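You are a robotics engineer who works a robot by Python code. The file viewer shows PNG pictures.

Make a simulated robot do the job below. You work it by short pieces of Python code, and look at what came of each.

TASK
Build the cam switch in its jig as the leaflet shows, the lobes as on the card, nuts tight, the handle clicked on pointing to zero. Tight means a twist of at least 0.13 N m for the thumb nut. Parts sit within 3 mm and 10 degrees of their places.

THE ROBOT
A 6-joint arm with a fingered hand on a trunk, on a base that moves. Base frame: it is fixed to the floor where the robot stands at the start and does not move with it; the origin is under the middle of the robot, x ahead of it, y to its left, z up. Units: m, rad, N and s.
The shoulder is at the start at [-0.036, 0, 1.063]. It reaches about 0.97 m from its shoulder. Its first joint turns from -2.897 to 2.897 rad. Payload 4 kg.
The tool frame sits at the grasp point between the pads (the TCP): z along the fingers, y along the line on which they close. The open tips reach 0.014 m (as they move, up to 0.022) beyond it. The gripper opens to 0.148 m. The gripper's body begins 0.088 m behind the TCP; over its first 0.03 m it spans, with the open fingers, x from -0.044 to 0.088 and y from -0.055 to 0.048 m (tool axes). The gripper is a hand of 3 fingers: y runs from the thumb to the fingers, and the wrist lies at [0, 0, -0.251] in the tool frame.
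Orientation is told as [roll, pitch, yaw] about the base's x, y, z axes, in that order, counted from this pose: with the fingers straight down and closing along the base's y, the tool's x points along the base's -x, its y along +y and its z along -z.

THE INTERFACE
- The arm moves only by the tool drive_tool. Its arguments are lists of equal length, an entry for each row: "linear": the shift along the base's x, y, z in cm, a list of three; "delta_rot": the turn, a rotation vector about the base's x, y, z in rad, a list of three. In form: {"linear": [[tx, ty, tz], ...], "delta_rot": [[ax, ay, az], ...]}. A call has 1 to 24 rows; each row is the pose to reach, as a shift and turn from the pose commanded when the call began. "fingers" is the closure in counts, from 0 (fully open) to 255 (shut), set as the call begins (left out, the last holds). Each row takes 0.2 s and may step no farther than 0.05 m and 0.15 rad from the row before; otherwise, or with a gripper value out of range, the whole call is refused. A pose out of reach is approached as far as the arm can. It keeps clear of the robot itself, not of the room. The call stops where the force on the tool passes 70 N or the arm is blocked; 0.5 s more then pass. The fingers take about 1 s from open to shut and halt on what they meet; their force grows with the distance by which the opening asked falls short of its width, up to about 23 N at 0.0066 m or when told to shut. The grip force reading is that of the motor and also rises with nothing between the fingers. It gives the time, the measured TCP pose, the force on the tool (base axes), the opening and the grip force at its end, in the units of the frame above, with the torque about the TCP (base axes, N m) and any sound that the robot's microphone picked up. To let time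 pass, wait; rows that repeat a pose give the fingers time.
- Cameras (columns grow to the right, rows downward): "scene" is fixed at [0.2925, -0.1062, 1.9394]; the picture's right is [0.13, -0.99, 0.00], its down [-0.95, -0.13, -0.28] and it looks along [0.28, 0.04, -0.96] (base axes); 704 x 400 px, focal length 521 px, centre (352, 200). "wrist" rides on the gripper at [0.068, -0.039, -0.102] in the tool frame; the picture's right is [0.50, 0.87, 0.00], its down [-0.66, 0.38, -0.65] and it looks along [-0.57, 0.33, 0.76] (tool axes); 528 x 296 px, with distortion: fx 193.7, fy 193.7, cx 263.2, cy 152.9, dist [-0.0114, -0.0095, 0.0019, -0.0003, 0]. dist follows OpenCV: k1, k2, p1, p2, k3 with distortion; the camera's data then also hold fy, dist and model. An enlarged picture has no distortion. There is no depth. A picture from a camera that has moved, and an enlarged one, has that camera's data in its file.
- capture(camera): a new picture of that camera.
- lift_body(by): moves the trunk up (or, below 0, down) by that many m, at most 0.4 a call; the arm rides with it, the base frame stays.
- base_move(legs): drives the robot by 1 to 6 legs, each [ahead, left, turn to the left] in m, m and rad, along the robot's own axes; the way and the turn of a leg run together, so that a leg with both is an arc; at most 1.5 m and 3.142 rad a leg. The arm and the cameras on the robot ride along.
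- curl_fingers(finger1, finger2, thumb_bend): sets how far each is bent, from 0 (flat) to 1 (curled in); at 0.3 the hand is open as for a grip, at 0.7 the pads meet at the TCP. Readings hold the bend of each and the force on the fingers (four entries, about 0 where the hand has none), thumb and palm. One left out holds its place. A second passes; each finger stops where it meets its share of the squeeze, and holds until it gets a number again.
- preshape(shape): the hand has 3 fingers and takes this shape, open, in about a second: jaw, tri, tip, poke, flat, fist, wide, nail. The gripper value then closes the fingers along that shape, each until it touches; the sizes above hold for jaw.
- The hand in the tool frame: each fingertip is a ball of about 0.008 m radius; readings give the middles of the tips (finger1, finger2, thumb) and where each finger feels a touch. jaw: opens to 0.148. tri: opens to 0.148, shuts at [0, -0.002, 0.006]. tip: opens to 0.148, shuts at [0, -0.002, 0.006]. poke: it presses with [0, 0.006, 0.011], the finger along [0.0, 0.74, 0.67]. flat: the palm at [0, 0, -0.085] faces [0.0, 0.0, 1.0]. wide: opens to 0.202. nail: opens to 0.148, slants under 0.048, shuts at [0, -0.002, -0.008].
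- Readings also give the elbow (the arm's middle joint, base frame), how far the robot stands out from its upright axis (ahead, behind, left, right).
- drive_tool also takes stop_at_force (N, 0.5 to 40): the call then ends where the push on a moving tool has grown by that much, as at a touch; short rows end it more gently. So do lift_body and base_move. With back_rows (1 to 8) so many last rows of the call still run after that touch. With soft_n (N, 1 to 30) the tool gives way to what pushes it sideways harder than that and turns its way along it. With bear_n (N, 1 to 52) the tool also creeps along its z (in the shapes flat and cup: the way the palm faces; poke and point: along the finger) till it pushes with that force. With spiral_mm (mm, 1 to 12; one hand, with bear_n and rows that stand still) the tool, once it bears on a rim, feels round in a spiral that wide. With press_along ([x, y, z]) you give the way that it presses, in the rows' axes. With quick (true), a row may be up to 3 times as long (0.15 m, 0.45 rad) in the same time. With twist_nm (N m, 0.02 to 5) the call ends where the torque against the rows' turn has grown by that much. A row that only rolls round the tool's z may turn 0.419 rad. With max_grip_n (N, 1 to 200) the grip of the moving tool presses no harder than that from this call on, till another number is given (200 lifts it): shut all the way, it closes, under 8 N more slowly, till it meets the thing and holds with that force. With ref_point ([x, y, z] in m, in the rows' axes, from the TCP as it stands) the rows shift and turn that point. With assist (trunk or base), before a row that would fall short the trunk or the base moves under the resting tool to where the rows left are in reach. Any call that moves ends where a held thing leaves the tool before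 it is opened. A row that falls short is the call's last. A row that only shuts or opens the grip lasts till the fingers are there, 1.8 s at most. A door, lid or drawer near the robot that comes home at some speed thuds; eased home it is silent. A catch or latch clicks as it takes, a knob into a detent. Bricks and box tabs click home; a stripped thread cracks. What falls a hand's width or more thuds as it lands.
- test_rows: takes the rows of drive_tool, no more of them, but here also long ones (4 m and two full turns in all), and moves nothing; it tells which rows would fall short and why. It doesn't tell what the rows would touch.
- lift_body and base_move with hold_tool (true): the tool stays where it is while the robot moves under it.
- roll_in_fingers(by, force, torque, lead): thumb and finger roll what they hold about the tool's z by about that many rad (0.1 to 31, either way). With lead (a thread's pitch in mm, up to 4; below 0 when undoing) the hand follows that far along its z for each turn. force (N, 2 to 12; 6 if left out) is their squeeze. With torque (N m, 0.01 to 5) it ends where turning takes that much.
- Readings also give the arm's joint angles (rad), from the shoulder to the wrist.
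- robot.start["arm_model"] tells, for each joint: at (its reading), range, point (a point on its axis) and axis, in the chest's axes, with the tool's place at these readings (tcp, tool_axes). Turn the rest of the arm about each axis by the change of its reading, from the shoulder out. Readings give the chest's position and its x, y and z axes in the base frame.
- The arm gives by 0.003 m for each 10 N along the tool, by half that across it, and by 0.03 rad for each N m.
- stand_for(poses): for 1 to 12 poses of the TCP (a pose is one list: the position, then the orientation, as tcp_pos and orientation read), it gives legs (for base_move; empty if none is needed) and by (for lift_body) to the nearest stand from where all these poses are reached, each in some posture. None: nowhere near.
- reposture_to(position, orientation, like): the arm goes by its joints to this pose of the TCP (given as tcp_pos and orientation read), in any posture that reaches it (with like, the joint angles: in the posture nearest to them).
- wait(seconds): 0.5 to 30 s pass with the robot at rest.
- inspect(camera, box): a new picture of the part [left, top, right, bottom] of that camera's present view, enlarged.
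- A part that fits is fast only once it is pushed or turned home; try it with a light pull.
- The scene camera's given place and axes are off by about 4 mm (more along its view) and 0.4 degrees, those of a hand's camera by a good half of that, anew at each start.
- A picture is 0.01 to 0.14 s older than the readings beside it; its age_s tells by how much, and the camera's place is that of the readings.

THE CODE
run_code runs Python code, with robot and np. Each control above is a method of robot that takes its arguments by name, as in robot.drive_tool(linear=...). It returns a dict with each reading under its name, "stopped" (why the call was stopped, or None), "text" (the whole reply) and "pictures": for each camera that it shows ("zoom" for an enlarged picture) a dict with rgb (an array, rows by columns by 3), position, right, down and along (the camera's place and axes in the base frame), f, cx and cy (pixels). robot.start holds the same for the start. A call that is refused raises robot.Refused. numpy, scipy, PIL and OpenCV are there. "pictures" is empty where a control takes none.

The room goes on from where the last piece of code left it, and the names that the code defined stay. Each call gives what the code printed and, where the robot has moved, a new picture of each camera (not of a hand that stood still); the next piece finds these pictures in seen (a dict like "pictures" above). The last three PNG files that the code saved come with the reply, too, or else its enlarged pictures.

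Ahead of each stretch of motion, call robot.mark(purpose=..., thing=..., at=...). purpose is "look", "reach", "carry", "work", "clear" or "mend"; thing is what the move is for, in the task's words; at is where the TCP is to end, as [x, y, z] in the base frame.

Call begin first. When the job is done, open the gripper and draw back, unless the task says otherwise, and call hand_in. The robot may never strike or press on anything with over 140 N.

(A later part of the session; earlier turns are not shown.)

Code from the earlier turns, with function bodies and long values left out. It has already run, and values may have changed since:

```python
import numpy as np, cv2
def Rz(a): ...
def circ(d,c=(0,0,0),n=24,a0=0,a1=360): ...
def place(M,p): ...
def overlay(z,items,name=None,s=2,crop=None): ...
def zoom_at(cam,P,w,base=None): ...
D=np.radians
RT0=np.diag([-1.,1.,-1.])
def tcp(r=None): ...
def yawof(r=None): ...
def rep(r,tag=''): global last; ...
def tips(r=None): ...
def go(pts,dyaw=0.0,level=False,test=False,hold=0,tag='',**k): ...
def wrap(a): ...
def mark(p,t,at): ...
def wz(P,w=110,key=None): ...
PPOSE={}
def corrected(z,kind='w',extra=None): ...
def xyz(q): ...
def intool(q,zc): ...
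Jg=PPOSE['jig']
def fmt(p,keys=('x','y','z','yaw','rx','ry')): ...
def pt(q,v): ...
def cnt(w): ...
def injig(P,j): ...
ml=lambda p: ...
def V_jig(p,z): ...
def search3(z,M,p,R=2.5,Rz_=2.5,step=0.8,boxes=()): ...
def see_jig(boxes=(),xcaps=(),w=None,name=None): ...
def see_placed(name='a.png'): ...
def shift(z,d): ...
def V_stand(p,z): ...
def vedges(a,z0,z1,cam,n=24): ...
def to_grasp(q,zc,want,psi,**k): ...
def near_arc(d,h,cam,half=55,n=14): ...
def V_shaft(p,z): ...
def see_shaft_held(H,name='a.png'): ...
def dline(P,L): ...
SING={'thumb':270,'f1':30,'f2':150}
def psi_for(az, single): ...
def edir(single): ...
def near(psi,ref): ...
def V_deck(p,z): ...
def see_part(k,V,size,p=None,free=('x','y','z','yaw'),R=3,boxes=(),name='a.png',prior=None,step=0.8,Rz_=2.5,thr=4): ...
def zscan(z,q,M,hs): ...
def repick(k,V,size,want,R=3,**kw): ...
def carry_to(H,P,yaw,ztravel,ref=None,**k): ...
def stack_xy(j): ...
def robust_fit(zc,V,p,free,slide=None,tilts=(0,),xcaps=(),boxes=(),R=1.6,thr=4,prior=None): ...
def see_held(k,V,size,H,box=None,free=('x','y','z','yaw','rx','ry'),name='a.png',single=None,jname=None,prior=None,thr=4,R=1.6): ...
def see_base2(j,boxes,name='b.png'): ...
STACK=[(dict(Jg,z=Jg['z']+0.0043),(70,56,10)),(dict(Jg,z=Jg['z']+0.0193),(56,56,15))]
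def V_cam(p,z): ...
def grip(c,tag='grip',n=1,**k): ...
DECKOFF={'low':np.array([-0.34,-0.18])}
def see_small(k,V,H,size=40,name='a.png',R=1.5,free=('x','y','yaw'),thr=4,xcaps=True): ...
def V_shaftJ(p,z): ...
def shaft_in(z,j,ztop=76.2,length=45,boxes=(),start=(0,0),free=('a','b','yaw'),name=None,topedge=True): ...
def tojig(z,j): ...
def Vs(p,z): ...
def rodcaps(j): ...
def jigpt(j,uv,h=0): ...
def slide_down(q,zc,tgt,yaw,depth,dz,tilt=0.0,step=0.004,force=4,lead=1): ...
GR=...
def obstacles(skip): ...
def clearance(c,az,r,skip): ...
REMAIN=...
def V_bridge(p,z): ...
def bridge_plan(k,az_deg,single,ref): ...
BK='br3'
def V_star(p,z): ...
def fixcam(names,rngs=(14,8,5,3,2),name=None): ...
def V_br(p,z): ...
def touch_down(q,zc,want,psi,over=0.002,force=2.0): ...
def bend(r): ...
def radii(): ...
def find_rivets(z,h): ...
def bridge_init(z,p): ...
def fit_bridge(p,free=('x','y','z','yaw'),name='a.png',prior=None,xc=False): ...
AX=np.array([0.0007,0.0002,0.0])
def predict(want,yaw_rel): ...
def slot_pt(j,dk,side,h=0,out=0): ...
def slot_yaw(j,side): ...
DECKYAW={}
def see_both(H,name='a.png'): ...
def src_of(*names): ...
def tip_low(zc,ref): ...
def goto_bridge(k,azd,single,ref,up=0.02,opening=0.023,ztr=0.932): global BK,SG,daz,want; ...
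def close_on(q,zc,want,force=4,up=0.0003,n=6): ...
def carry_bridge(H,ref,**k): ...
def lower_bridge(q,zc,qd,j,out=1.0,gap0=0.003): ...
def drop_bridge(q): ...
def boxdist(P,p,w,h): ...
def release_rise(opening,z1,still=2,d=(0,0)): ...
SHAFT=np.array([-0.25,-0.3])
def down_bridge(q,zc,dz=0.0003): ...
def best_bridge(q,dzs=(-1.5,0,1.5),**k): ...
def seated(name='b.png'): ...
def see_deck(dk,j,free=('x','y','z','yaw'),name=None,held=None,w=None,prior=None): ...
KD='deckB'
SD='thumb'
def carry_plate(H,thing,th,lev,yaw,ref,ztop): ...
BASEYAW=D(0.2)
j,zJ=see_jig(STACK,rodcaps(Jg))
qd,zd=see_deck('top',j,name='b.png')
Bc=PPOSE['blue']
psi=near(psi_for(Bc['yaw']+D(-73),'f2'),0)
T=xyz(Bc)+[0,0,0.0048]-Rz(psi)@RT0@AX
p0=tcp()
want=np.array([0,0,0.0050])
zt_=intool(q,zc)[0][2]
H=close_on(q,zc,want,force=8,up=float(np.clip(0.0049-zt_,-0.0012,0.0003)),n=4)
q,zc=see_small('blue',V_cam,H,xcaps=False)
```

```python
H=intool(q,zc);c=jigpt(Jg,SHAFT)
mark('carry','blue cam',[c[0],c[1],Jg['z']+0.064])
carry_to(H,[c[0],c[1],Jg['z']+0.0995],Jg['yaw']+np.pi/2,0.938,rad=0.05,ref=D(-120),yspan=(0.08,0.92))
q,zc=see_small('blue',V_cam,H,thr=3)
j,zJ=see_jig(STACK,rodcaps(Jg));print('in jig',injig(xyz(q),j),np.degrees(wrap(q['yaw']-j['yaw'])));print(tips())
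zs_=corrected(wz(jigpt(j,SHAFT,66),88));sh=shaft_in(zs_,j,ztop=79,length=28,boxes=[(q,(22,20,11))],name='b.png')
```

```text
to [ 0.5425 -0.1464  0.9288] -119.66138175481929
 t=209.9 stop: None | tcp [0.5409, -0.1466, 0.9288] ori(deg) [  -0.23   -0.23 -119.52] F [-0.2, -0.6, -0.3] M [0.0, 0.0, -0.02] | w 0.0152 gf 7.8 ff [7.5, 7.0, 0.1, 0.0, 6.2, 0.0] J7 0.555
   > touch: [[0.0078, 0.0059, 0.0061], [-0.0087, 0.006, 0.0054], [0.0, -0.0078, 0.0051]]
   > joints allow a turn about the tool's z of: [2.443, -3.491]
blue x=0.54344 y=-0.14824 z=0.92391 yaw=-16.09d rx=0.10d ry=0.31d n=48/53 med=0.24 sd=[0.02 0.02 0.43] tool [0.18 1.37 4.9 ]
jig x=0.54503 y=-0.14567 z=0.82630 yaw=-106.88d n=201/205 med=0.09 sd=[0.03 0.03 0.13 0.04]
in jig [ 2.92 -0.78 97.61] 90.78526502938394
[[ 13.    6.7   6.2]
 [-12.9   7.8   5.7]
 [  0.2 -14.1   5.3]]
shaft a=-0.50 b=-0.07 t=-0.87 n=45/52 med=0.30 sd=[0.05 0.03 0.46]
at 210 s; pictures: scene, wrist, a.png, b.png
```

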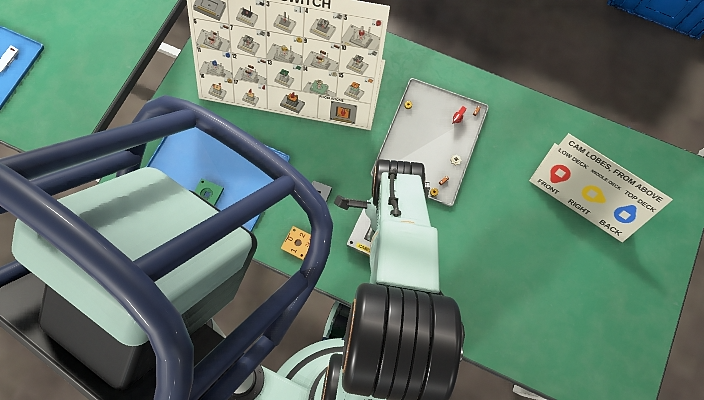

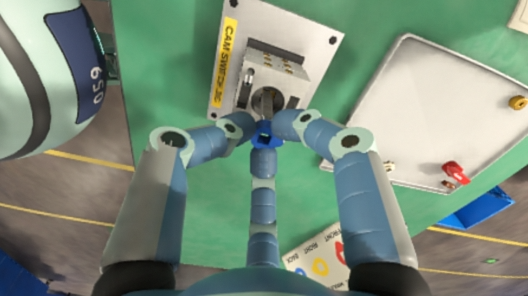

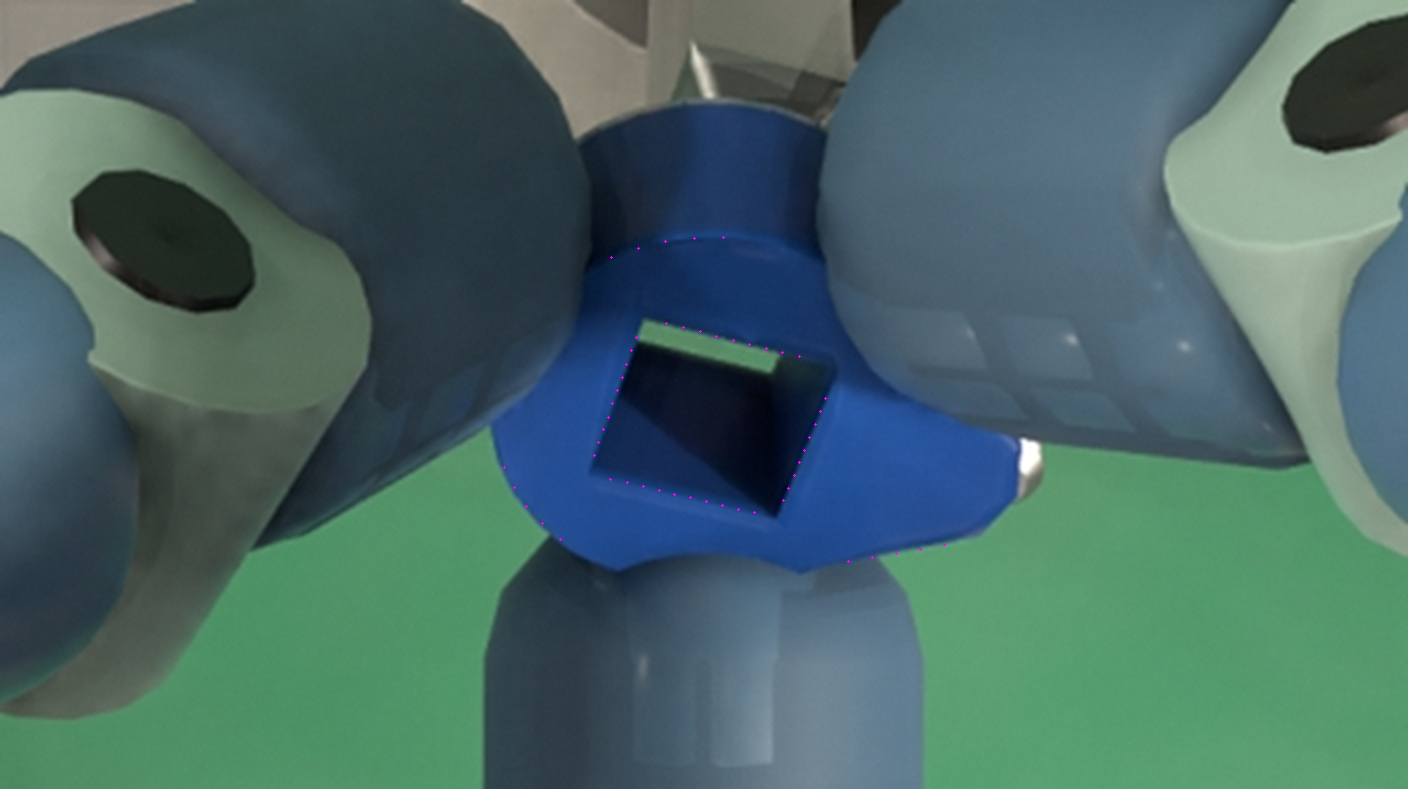

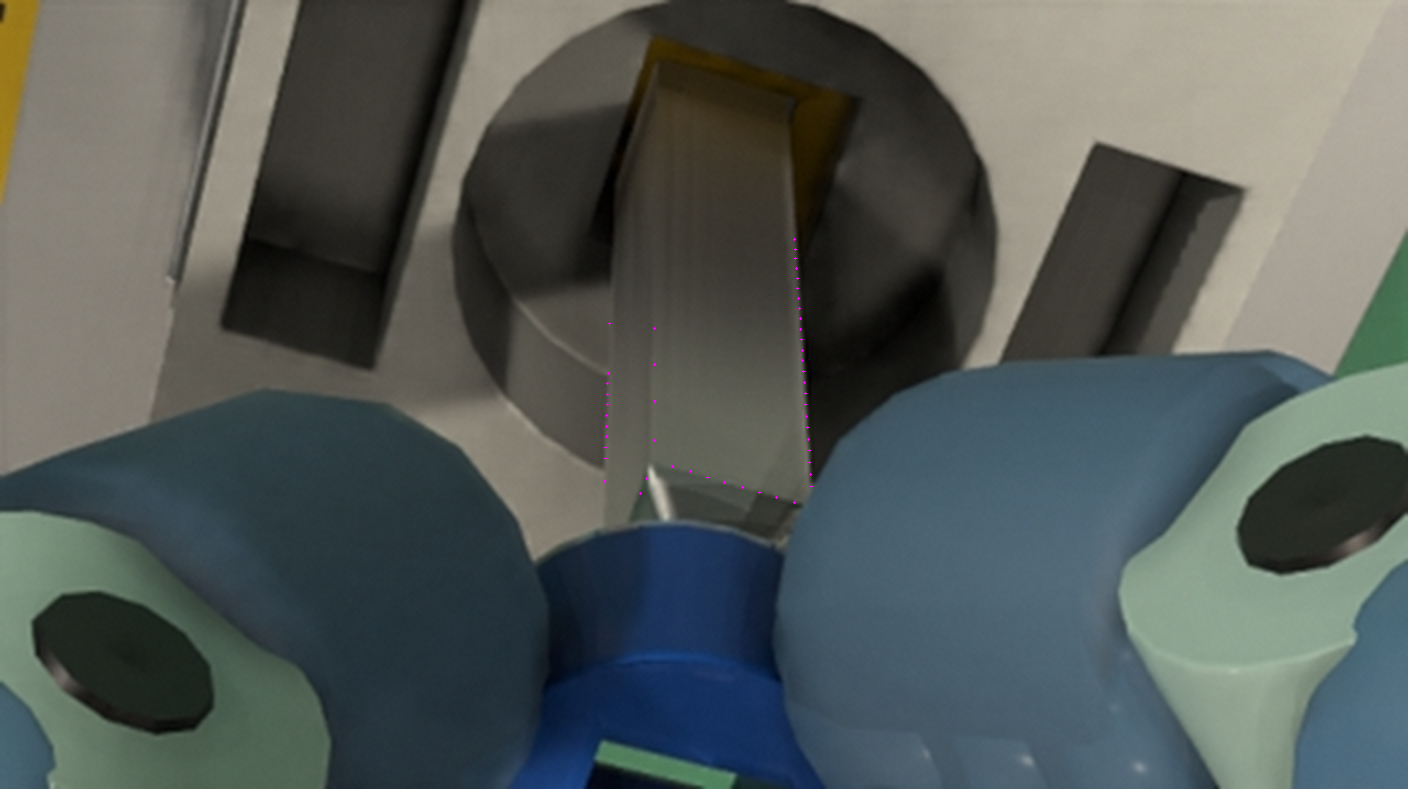

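```python
H=intool(q,zc);SHAFT=np.array([-0.35,-0.15])
slide_down(q,zc,jigpt(j,SHAFT),j['yaw']+D(89.6),11,-0.0383,lead=3)
q,zc=see_small('blue',V_cam,H);j,zJ=see_jig(STACK,rodcaps(Jg));print('in jig',injig(xyz(q),j),np.degrees(wrap(q['yaw']-j['yaw'])))
```

```text
side mm [1.62 2.95 0.  ] deg [-0.   -0.   -1.19]
 t=211.9 stop: stopped in row 7: the force on the tool changed by as much as was asked; the commanded pose now lies on the row's line, as far along as the tool got | tcp [0.5441, -0.143, 0.92] ori(deg) [  -0.17   -0.34 -120.32] F [0.2, 0.0, -0.7] M [0.03, 0.01, 0.0] | w 0.0152 gf 8.3 ff [6.6, 7.0, 0.0, 0.1, 6.3, 0.0] J7 0.59
   > touch: [[0.0076, 0.0047, 0.005], [-0.0077, 0.005, 0.0048], [0.0004, -0.01, 0.0058]]
   > joints allow a turn about the tool's z of: [2.443, -3.491]
   > stopped in row 7: the force on the tool changed by as much as was asked; the commanded pose now lies on the row's line, as far along as the tool got
blue x=0.54505 y=-0.14443 z=0.91435 yaw=-18.12d rx=0.08d ry=0.35d n=35/52 med=0.28 sd=[0.02 0.03 0.34] tool [0.11 1.13 4.9 ]
jig x=0.54505 y=-0.14603 z=0.82543 yaw=-106.99d n=198/200 med=0.11 sd=[0.03 0.04 0.11 0.04]
in jig [-1.53 -0.47 88.92] 88.87364383955804
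at 212 s; pictures: scene, wrist, a.png
```

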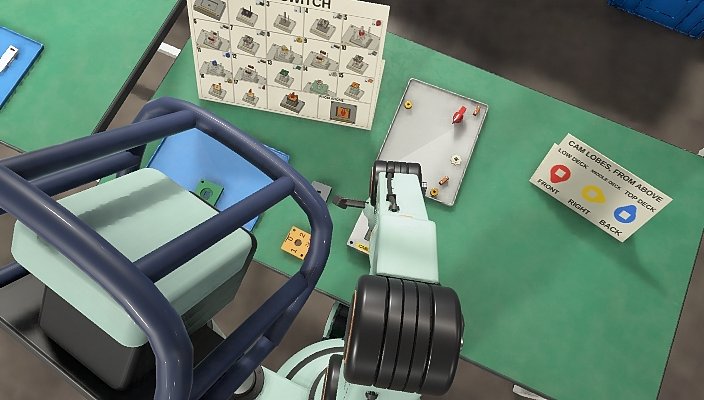

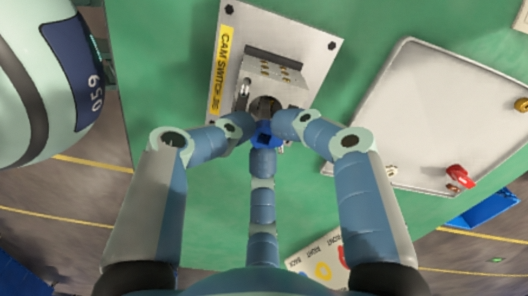

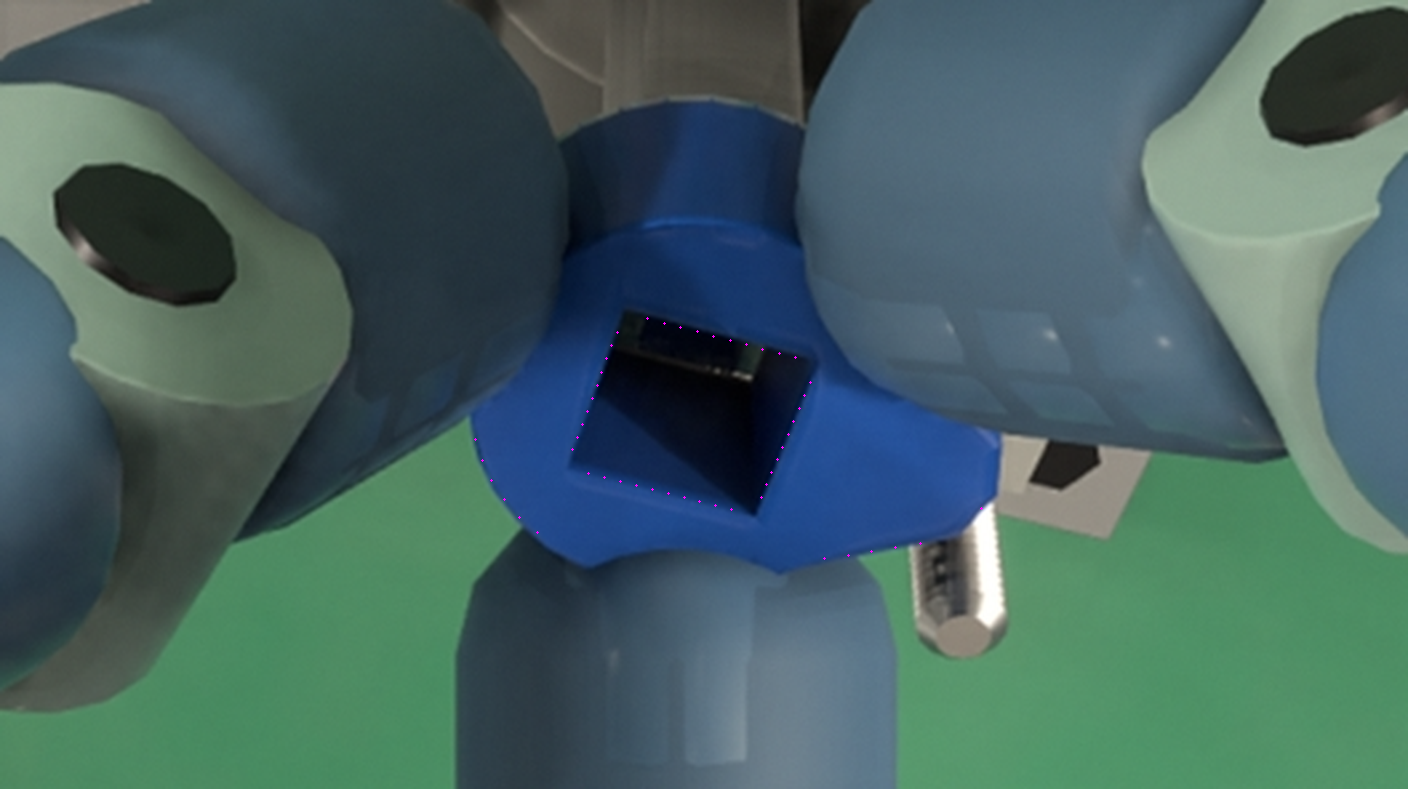

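```python
H=intool(q,zc)
slide_down(q,zc,jigpt(j,SHAFT+[-0.3,0]),j['yaw']+D(89.4),11,-0.0295,lead=1)
q,zc=see_small('blue',V_cam,H);j,zJ=see_jig(STACK,rodcaps(Jg));print('in jig',injig(xyz(q),j),np.degrees(wrap(q['yaw']-j['yaw'])))
```

```text
side mm [ 0.11 -0.96  0.  ] deg [-0.   -0.    0.53]
 t=214.0 stop: None | tcp [0.5424, -0.1433, 0.891] ori(deg) [  -0.17   -0.34 -120.44] F [0.6, 0.2, 0.5] M [0.0, -0.01, 0.03] | w 0.0155 gf 7.8 ff [7.2, 7.6, 0.0, 0.0, 6.5, 0.0] J7 0.599
   > touch: [[0.0077, 0.006, 0.0055], [-0.0077, 0.0057, 0.0052], [0.0002, -0.0079, 0.0049]]
   > joints allow a turn about the tool's z of: [2.443, -3.491]
blue x=0.54468 y=-0.14437 z=0.88569 yaw=-16.04d rx=0.05d ry=0.41d n=13/15 med=0.20 sd=[0.08 0.05 0.66] tool [0.37 2.11 4.9 ]
jig x=0.54331 y=-0.14516 z=0.82538 yaw=-106.84d n=169/171 med=0.11 sd=[0.04 0.03 0.12 0.04]
in jig [-1.15  1.08 60.31] 90.79943551429267
at 214 s; pictures: scene, wrist, a.png
```

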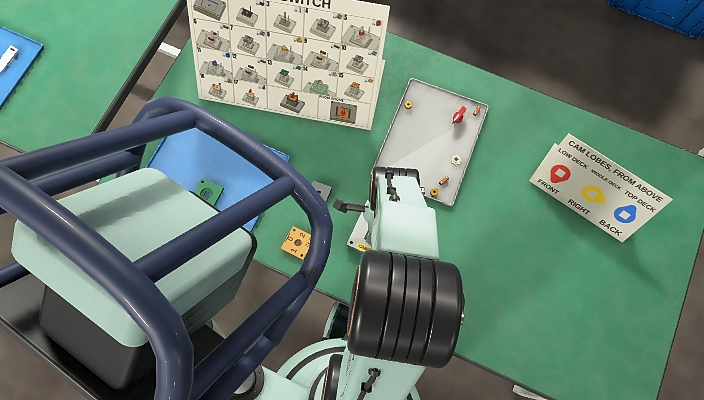

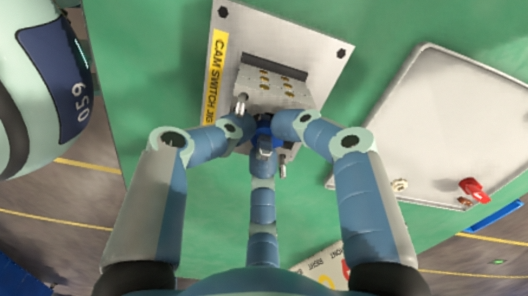

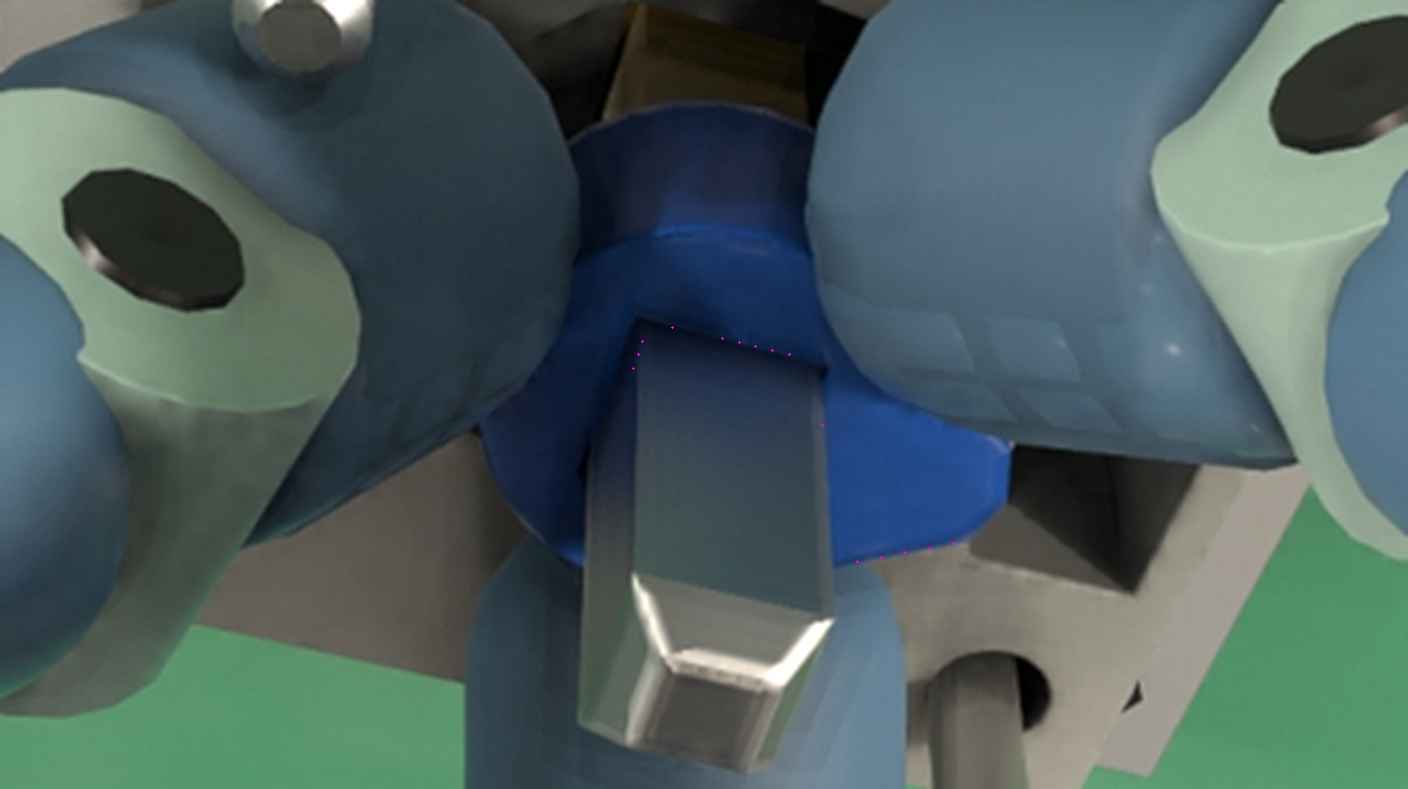

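```python
mark('clear','blue cam',[tcp()[0],tcp()[1],0.93]);REMAIN.remove('blue')
rep(robot.drive_tool(linear=[[0,0,0.02],[0,0,0.06]],delta_rot=[[0,0,0]]*2,fingers=cnt(0.023)),'open')
zc=corrected(wz(jigpt(j,SHAFT,49),110));overlay(zc,[],'b.png',s=2)
for k in('br5','br6'):
    p=PPOSE[k];print(k,fmt(p),{n:round(dline(xyz(p)[:2],L),1) for n,L in GR.items()})
    for sg in(1,-1):
        az=p['yaw']+sg*np.pi/2;c=xyz(p)[:2]-0.0044*np.array([np.cos(az),np.sin(az)])
        print('  ',round(np.degrees(wrap(az))),clearance(c,az+D(np.array([0,120,240])),18.7,k),{s:round(np.degrees(wrap(psi_for(az,s)))) for s in SING})
zs=corrected(zoom_at('scene',[0.86,-0.305,0.812],75),'s');overlay(zs,[np.linspace(*GR['right'],150),np.linspace(*GR['back'],100)],'a.png',s=2)
```

```text
open t=215.2 stop: None | tcp [0.5424, -0.1433, 0.8912] ori(deg) [  -0.17   -0.23 -120.32] F [-0.2, 0.4, 0.7] M [0.0, -0.01, 0.01] | w 0.0232 gf 0.1 ff [0.1, 0.1, 0.0, 0.0, 0.0, 0.1] J7 0.597
   > joints allow a turn about the tool's z of: [2.443, -3.491]
br5 x=0.69016 y=-0.26788 z=0.81150 yaw=137.46d {'left': np.float64(159.3), 'back': np.float64(216.7), 'right': np.float64(38.8), 'front': np.float64(49.9)}
   -133 [(12.9, 'right'), (15.3, 'star'), (11.2, 'nut1')] {'thumb': -43, 'f1': 77, 'f2': -163}
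   47 [(24.4, 'nut1'), (2.4, 'nut1'), (5.7, 'right')] {'thumb': 137, 'f1': -103, 'f2': 17}
br6 x=0.87482 y=-0.33028 z=0.81150 yaw=156.34d {'left': np.float64(174.9), 'back': np.float64(22.3), 'right': np.float64(22.4), 'front': np.float64(243.8)}
   -114 [(-5.6, 'right'), (-8.4, 'back'), (25.0, 'back')] {'thumb': -24, 'f1': 96, 'f2': -144}
   66 [(9.0, 'back'), (0.6, 'right'), (-6.1, 'right')] {'thumb': 156, 'f1': -84, 'f2': 36}
at 215 s; pictures: scene, wrist, b.png, a.png
```

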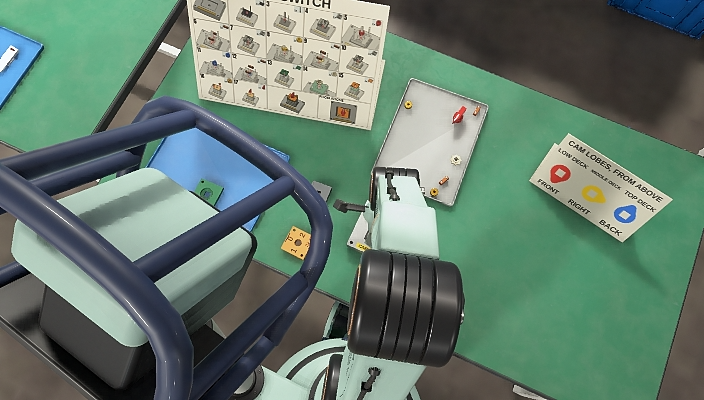

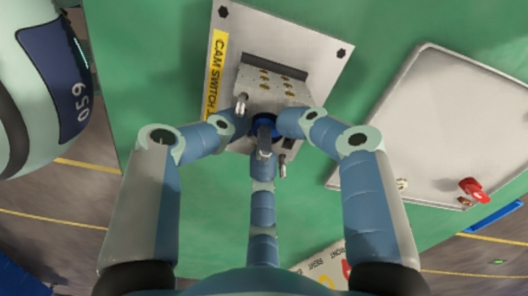

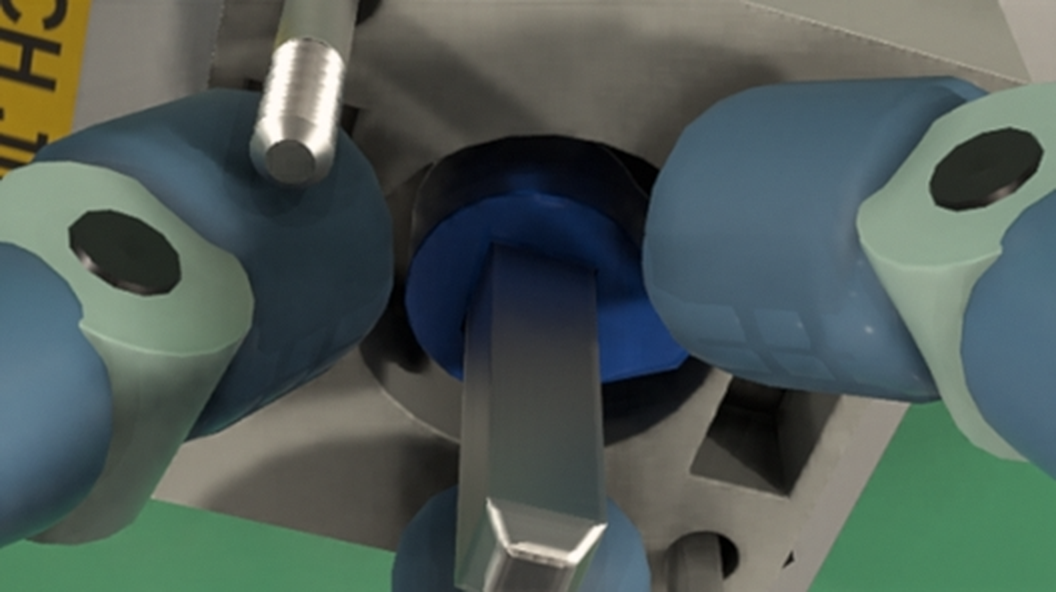

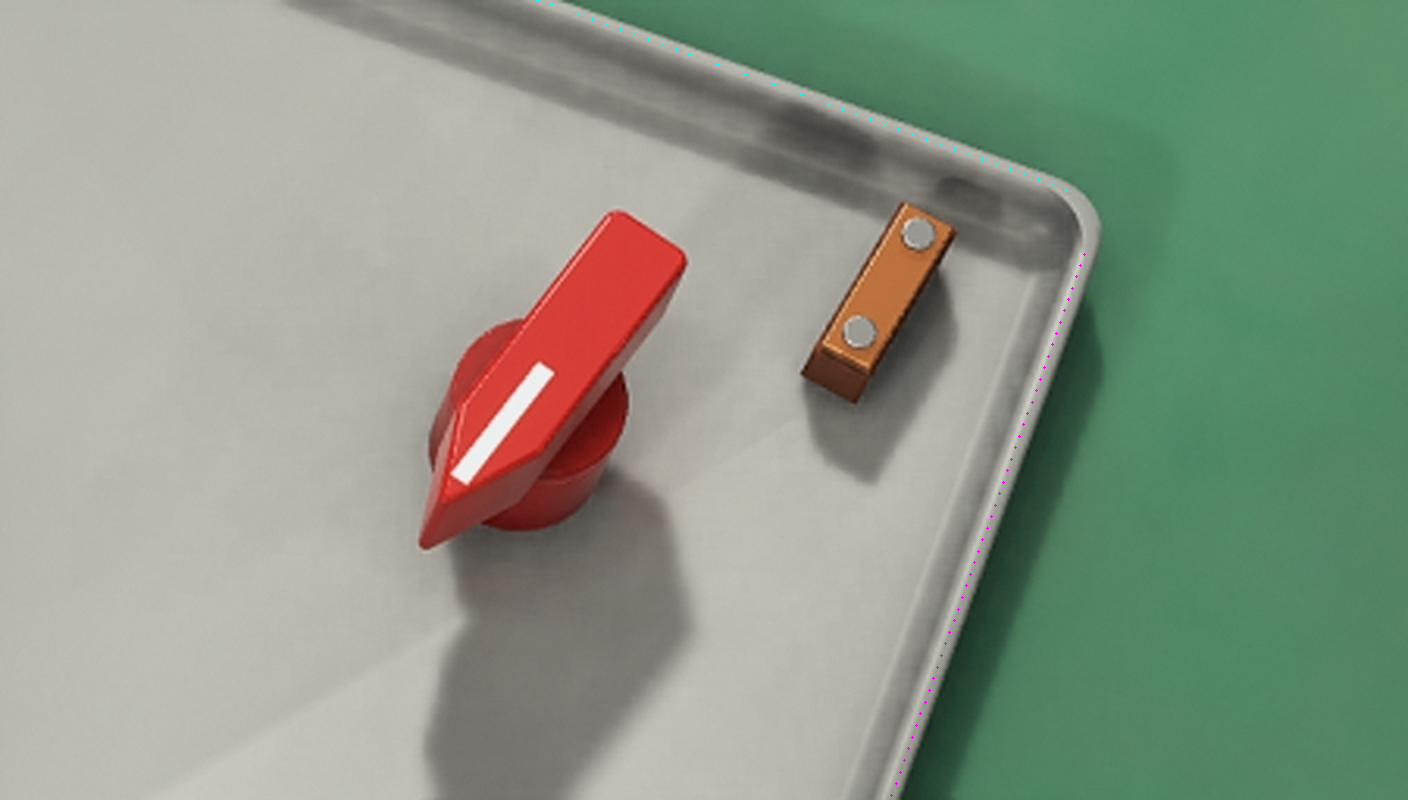

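```python
ZH=[zs]
jj,_=see_jig(STACK,rodcaps(Jg))
ZH.append(tojig(corrected(wz([0.853,-0.30,0.818],60)),jj));overlay(ZH[-1],[],'c.png',s=2.667)
CURPSI=-120
goto_bridge('br5',47,'f1',-103,opening=0.0215)
q,zc=fit_bridge(PPOSE[BK],free=('x','y','z','yaw'))
ZH.append(corrected(wz([0.853,-0.30,0.818],70)));overlay(ZH[-1],[],'b.png',s=2.667)
```

```text
jig x=0.54326 y=-0.14511 z=0.82531 yaw=-106.85d n=162/164 med=0.12 sd=[0.04 0.03 0.13 0.04]
[ 0.6869 -0.2717  0.8183] -102.53551580193651
 t=217.7 stop: None | tcp [0.6886, -0.2736, 0.8376] ori(deg) [  -0.11   -0.23 -102.5 ] F [-0.1, 0.8, -0.1] M [0.01, -0.03, 0.04] | w 0.0232 gf 0.0 ff [0.0, 0.1, 0.0, 0.0, 0.0, 0.0] J7 -0.065
   > joints allow a turn about the tool's z of: [2.967, -2.793]
bridge x=0.69015 y=-0.26704 z=0.81287 yaw=137.28d n=80/85 med=0.14 sd=[0.04 0.1  0.17 0.12] | tool [ 6.53  0.93 25.89] toward single 6.11 along -2.46
at 218 s; pictures: scene, wrist, c.png, a.png, b.png
```

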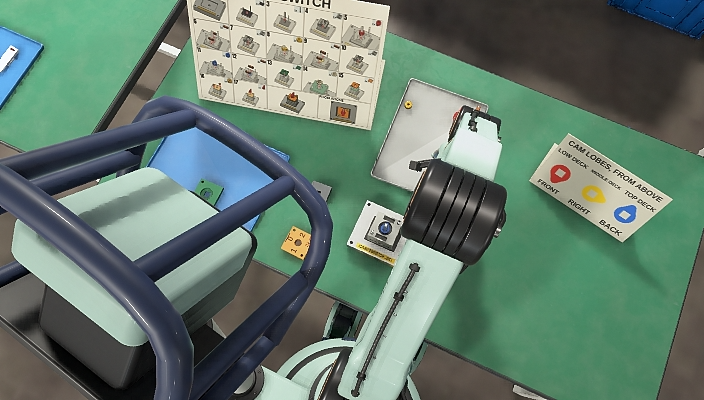

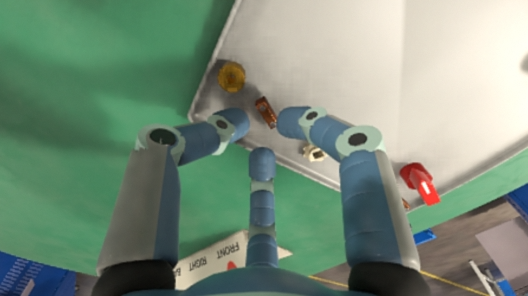

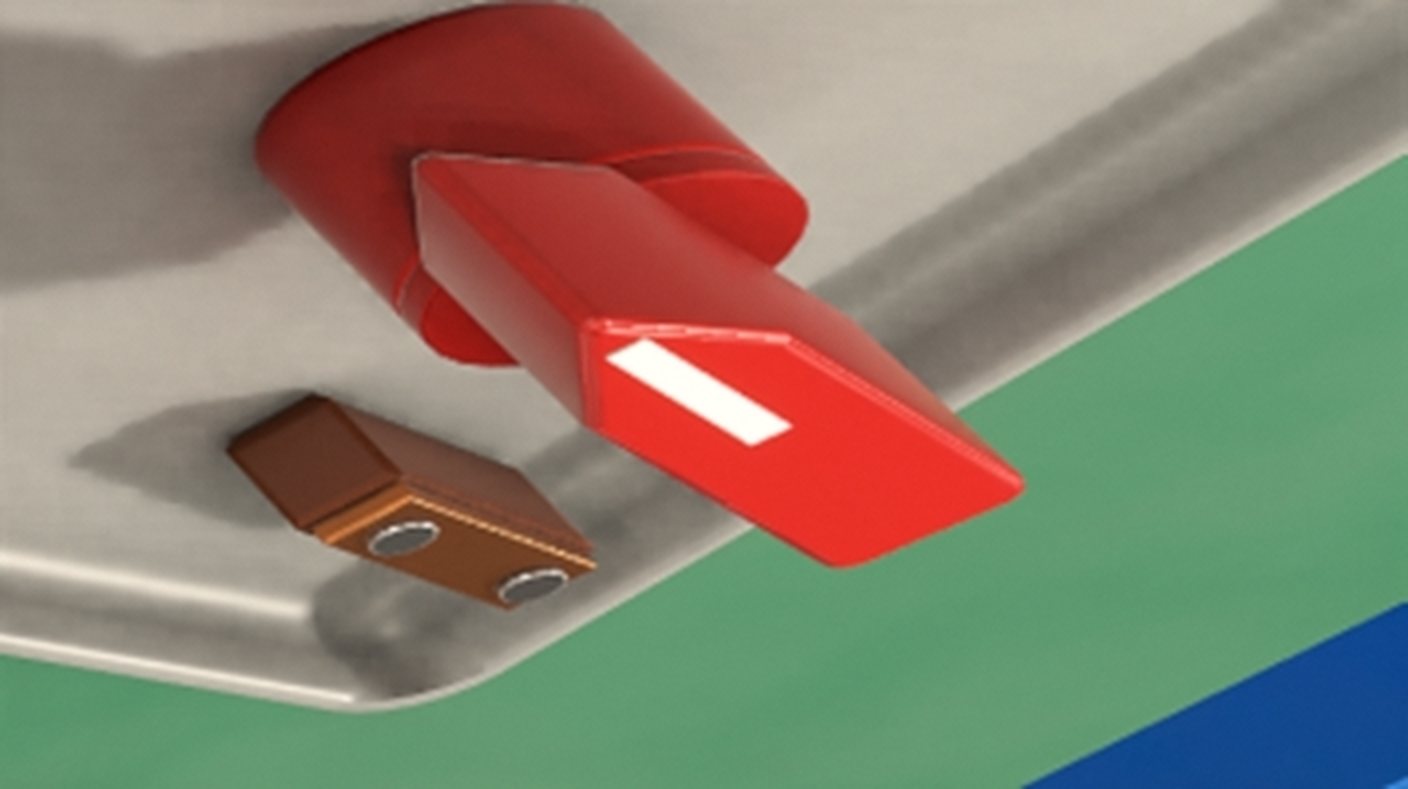

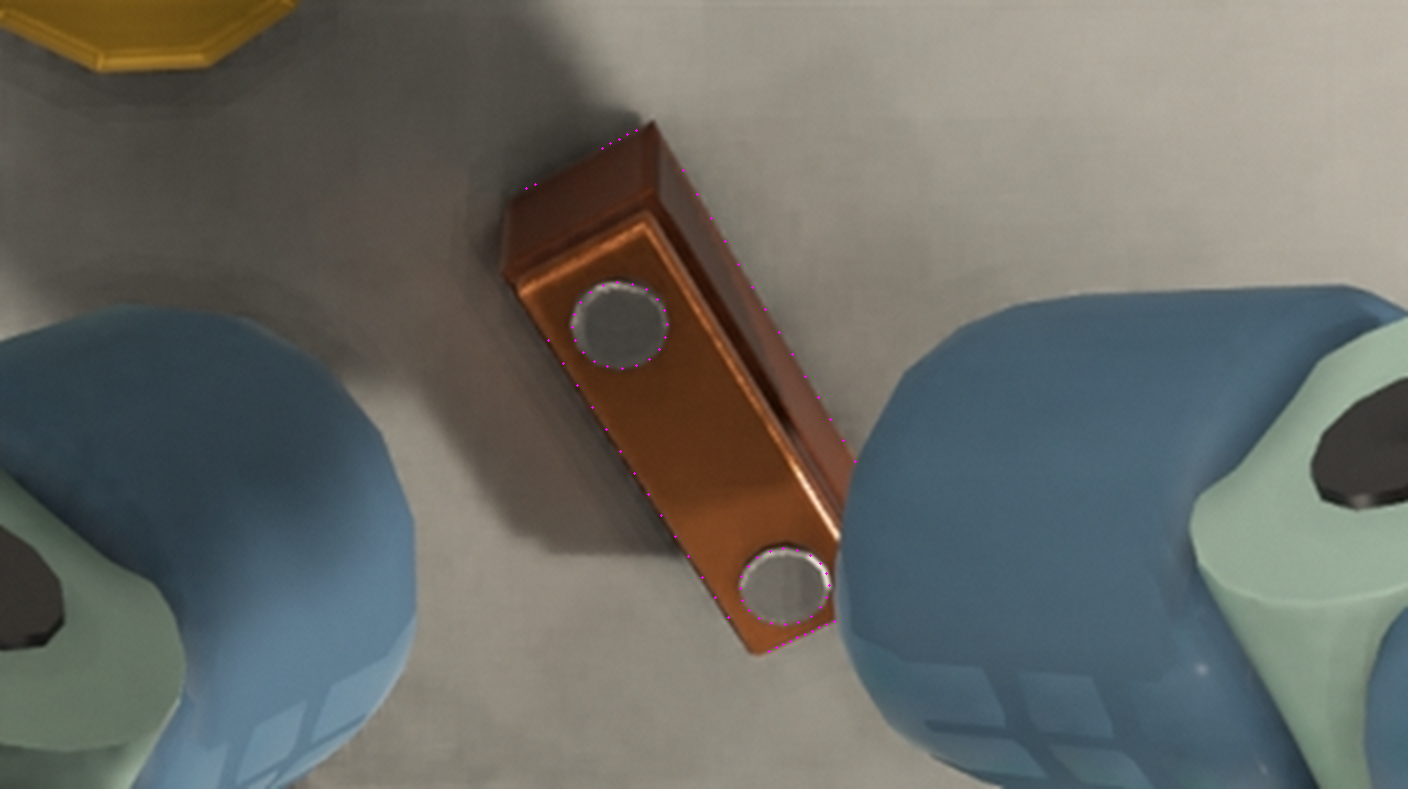

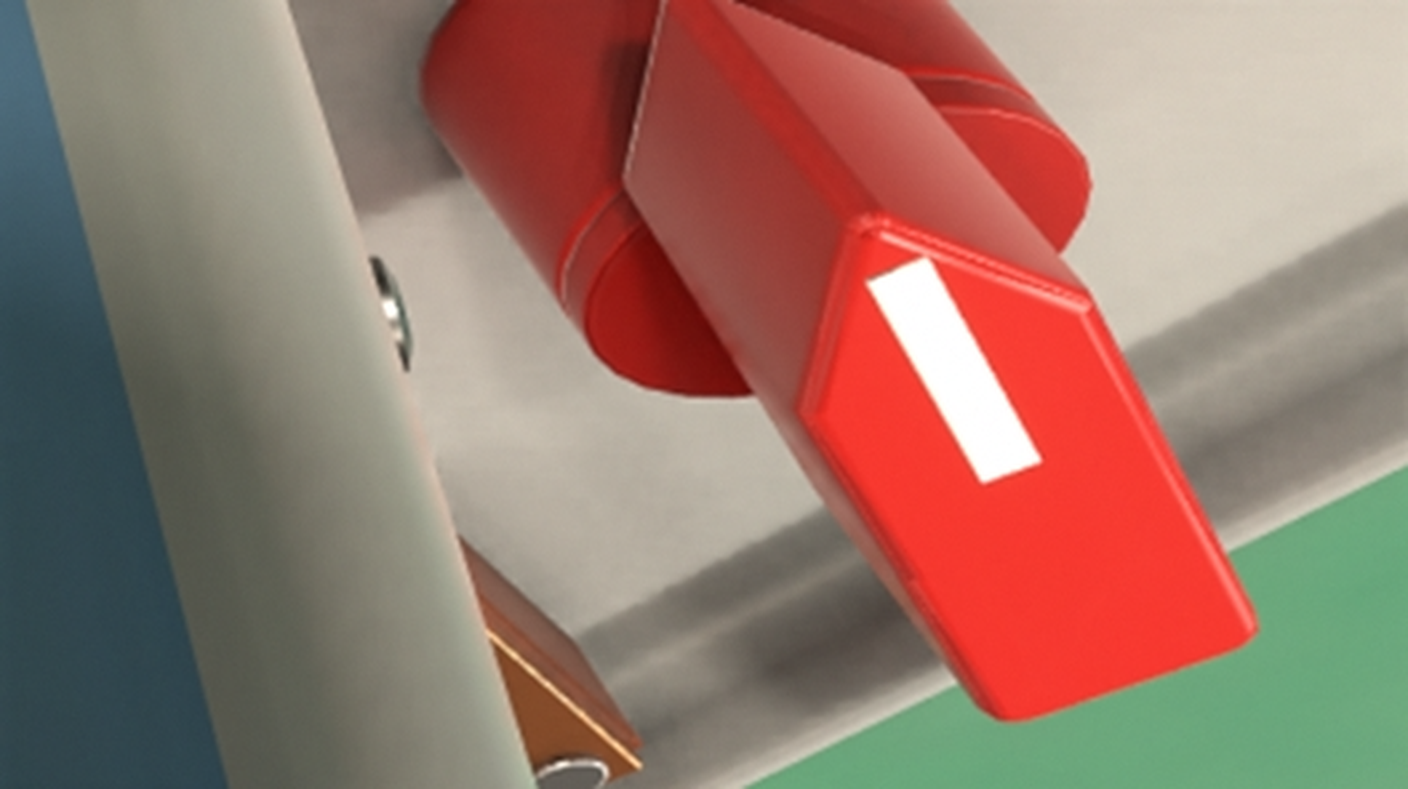

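```python
zn=corrected(wz(xyz(PPOSE['nut1']),88));ZN=[zn];overlay(zn,[place(circ(17.5),dict(PPOSE['nut1'],yaw=0))[0]],'b.png',s=2)
q,zc=down_bridge(q,zc,-0.0005)
```

```text
nudge mm [ -1.02   2.32 -19.61] deg [ 0.    0.   -0.19]
 t=219.1 stop: None | tcp [0.6875, -0.2699, 0.8194] ori(deg) [   0.     -0.23 -102.5 ] F [-0.4, 1.0, -0.2] M [0.0, -0.01, 0.0] | w 0.0232 gf 0.1 ff [0.0, 0.0, 0.0, 0.0, 0.1, 0.0] J7 -0.059
   > joints allow a turn about the tool's z of: [2.967, -2.967]
bridge x=0.68949 y=-0.26757 z=0.81303 yaw=137.34d n=72/79 med=0.18 sd=[0.05 0.13 0.18 0.12] | tool [4.79 0.94 6.05] toward single 4.62 along -1.58
want [4.4239 2.35   6.8   ] -0.15652356116099453
[[ 16.9  10.3   5.4]
 [-17.4   8.8   5.3]
 [  0.3 -18.5   6.4]]
at 219 s; pictures: scene, wrist, b.png, a.png
```

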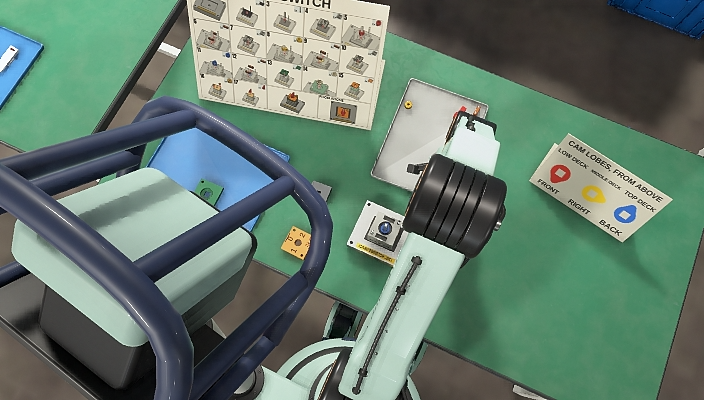

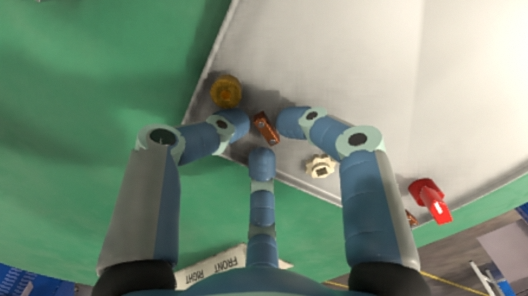

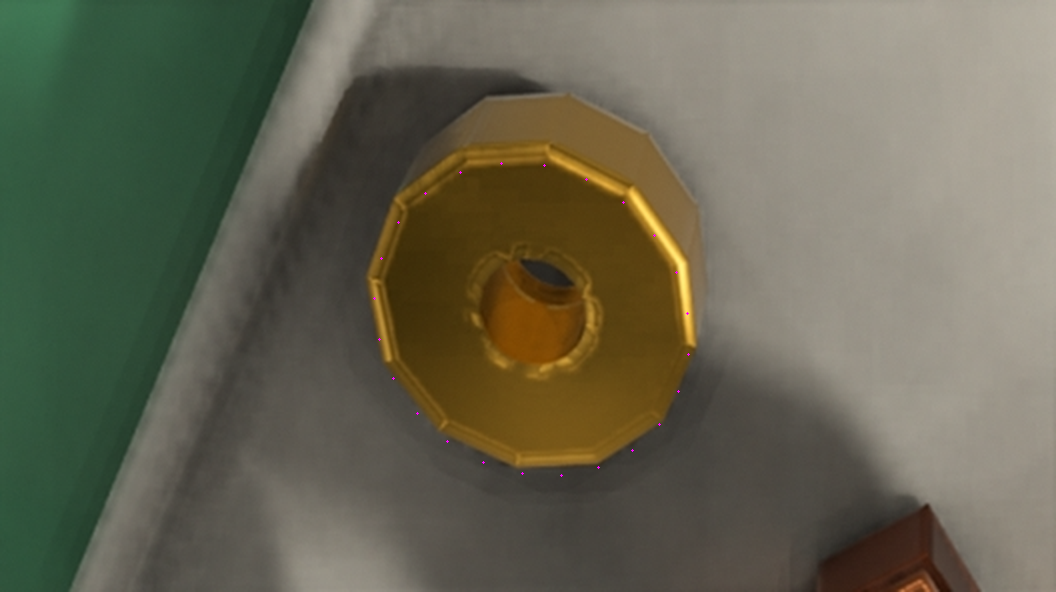

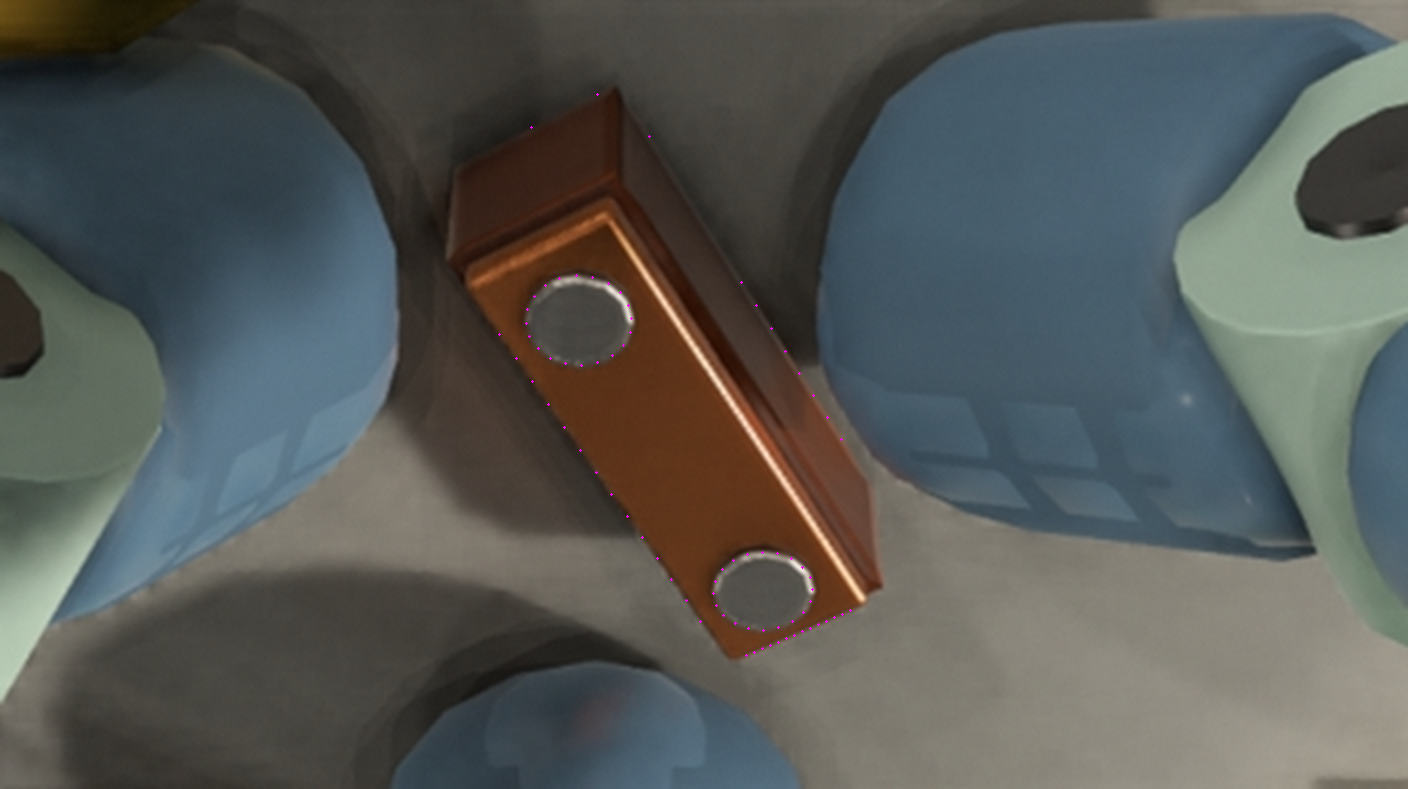

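```python
H=close_on(q,zc,want+[0.0001,-0.0004,0],up=0.0002)
q,zc=fit_bridge(H,free=('x','y','z','yaw','rx','ry'),prior={'rx':0.1,'ry':0.1})
```

```text
shift [-0.9273  0.4775  0.2   ]
grip t=220.8 stop: None | tcp [0.6862, -0.2706, 0.819] ori(deg) [   0.     -0.23 -102.5 ] F [0.5, -0.3, 0.6] M [0.02, 0.01, 0.0] | w 0.0101 gf 4.4 ff [4.3, 2.4, 0.0, 0.1, 2.1, 0.1] J7 -0.058
   > mean force: [0.08, -0.18, 0.47]
   > touch: [[0.0074, 0.004, 0.0065], [-0.0039, 0.007, 0.0061], [0.0052, -0.0078, 0.0064]]
   > joints allow a turn about the tool's z of: [2.967, -2.967]
[[ 12.4   7.3   5.8]
 [ -8.9   3.    5.9]
 [ -0.5 -11.    5.7]] [14.4  9.2 11. ]
bridge x=0.68849 y=-0.26684 z=0.81356 yaw=136.19d rx=0.07d ry=-0.12d n=53/56 med=0.13 sd=[0.06 0.15 0.24 0.17 0.24 0.29] | tool [4.18 2.   6.6 ] toward single 4.61 along -0.36
at 221 s; pictures: scene, wrist, a.png
```

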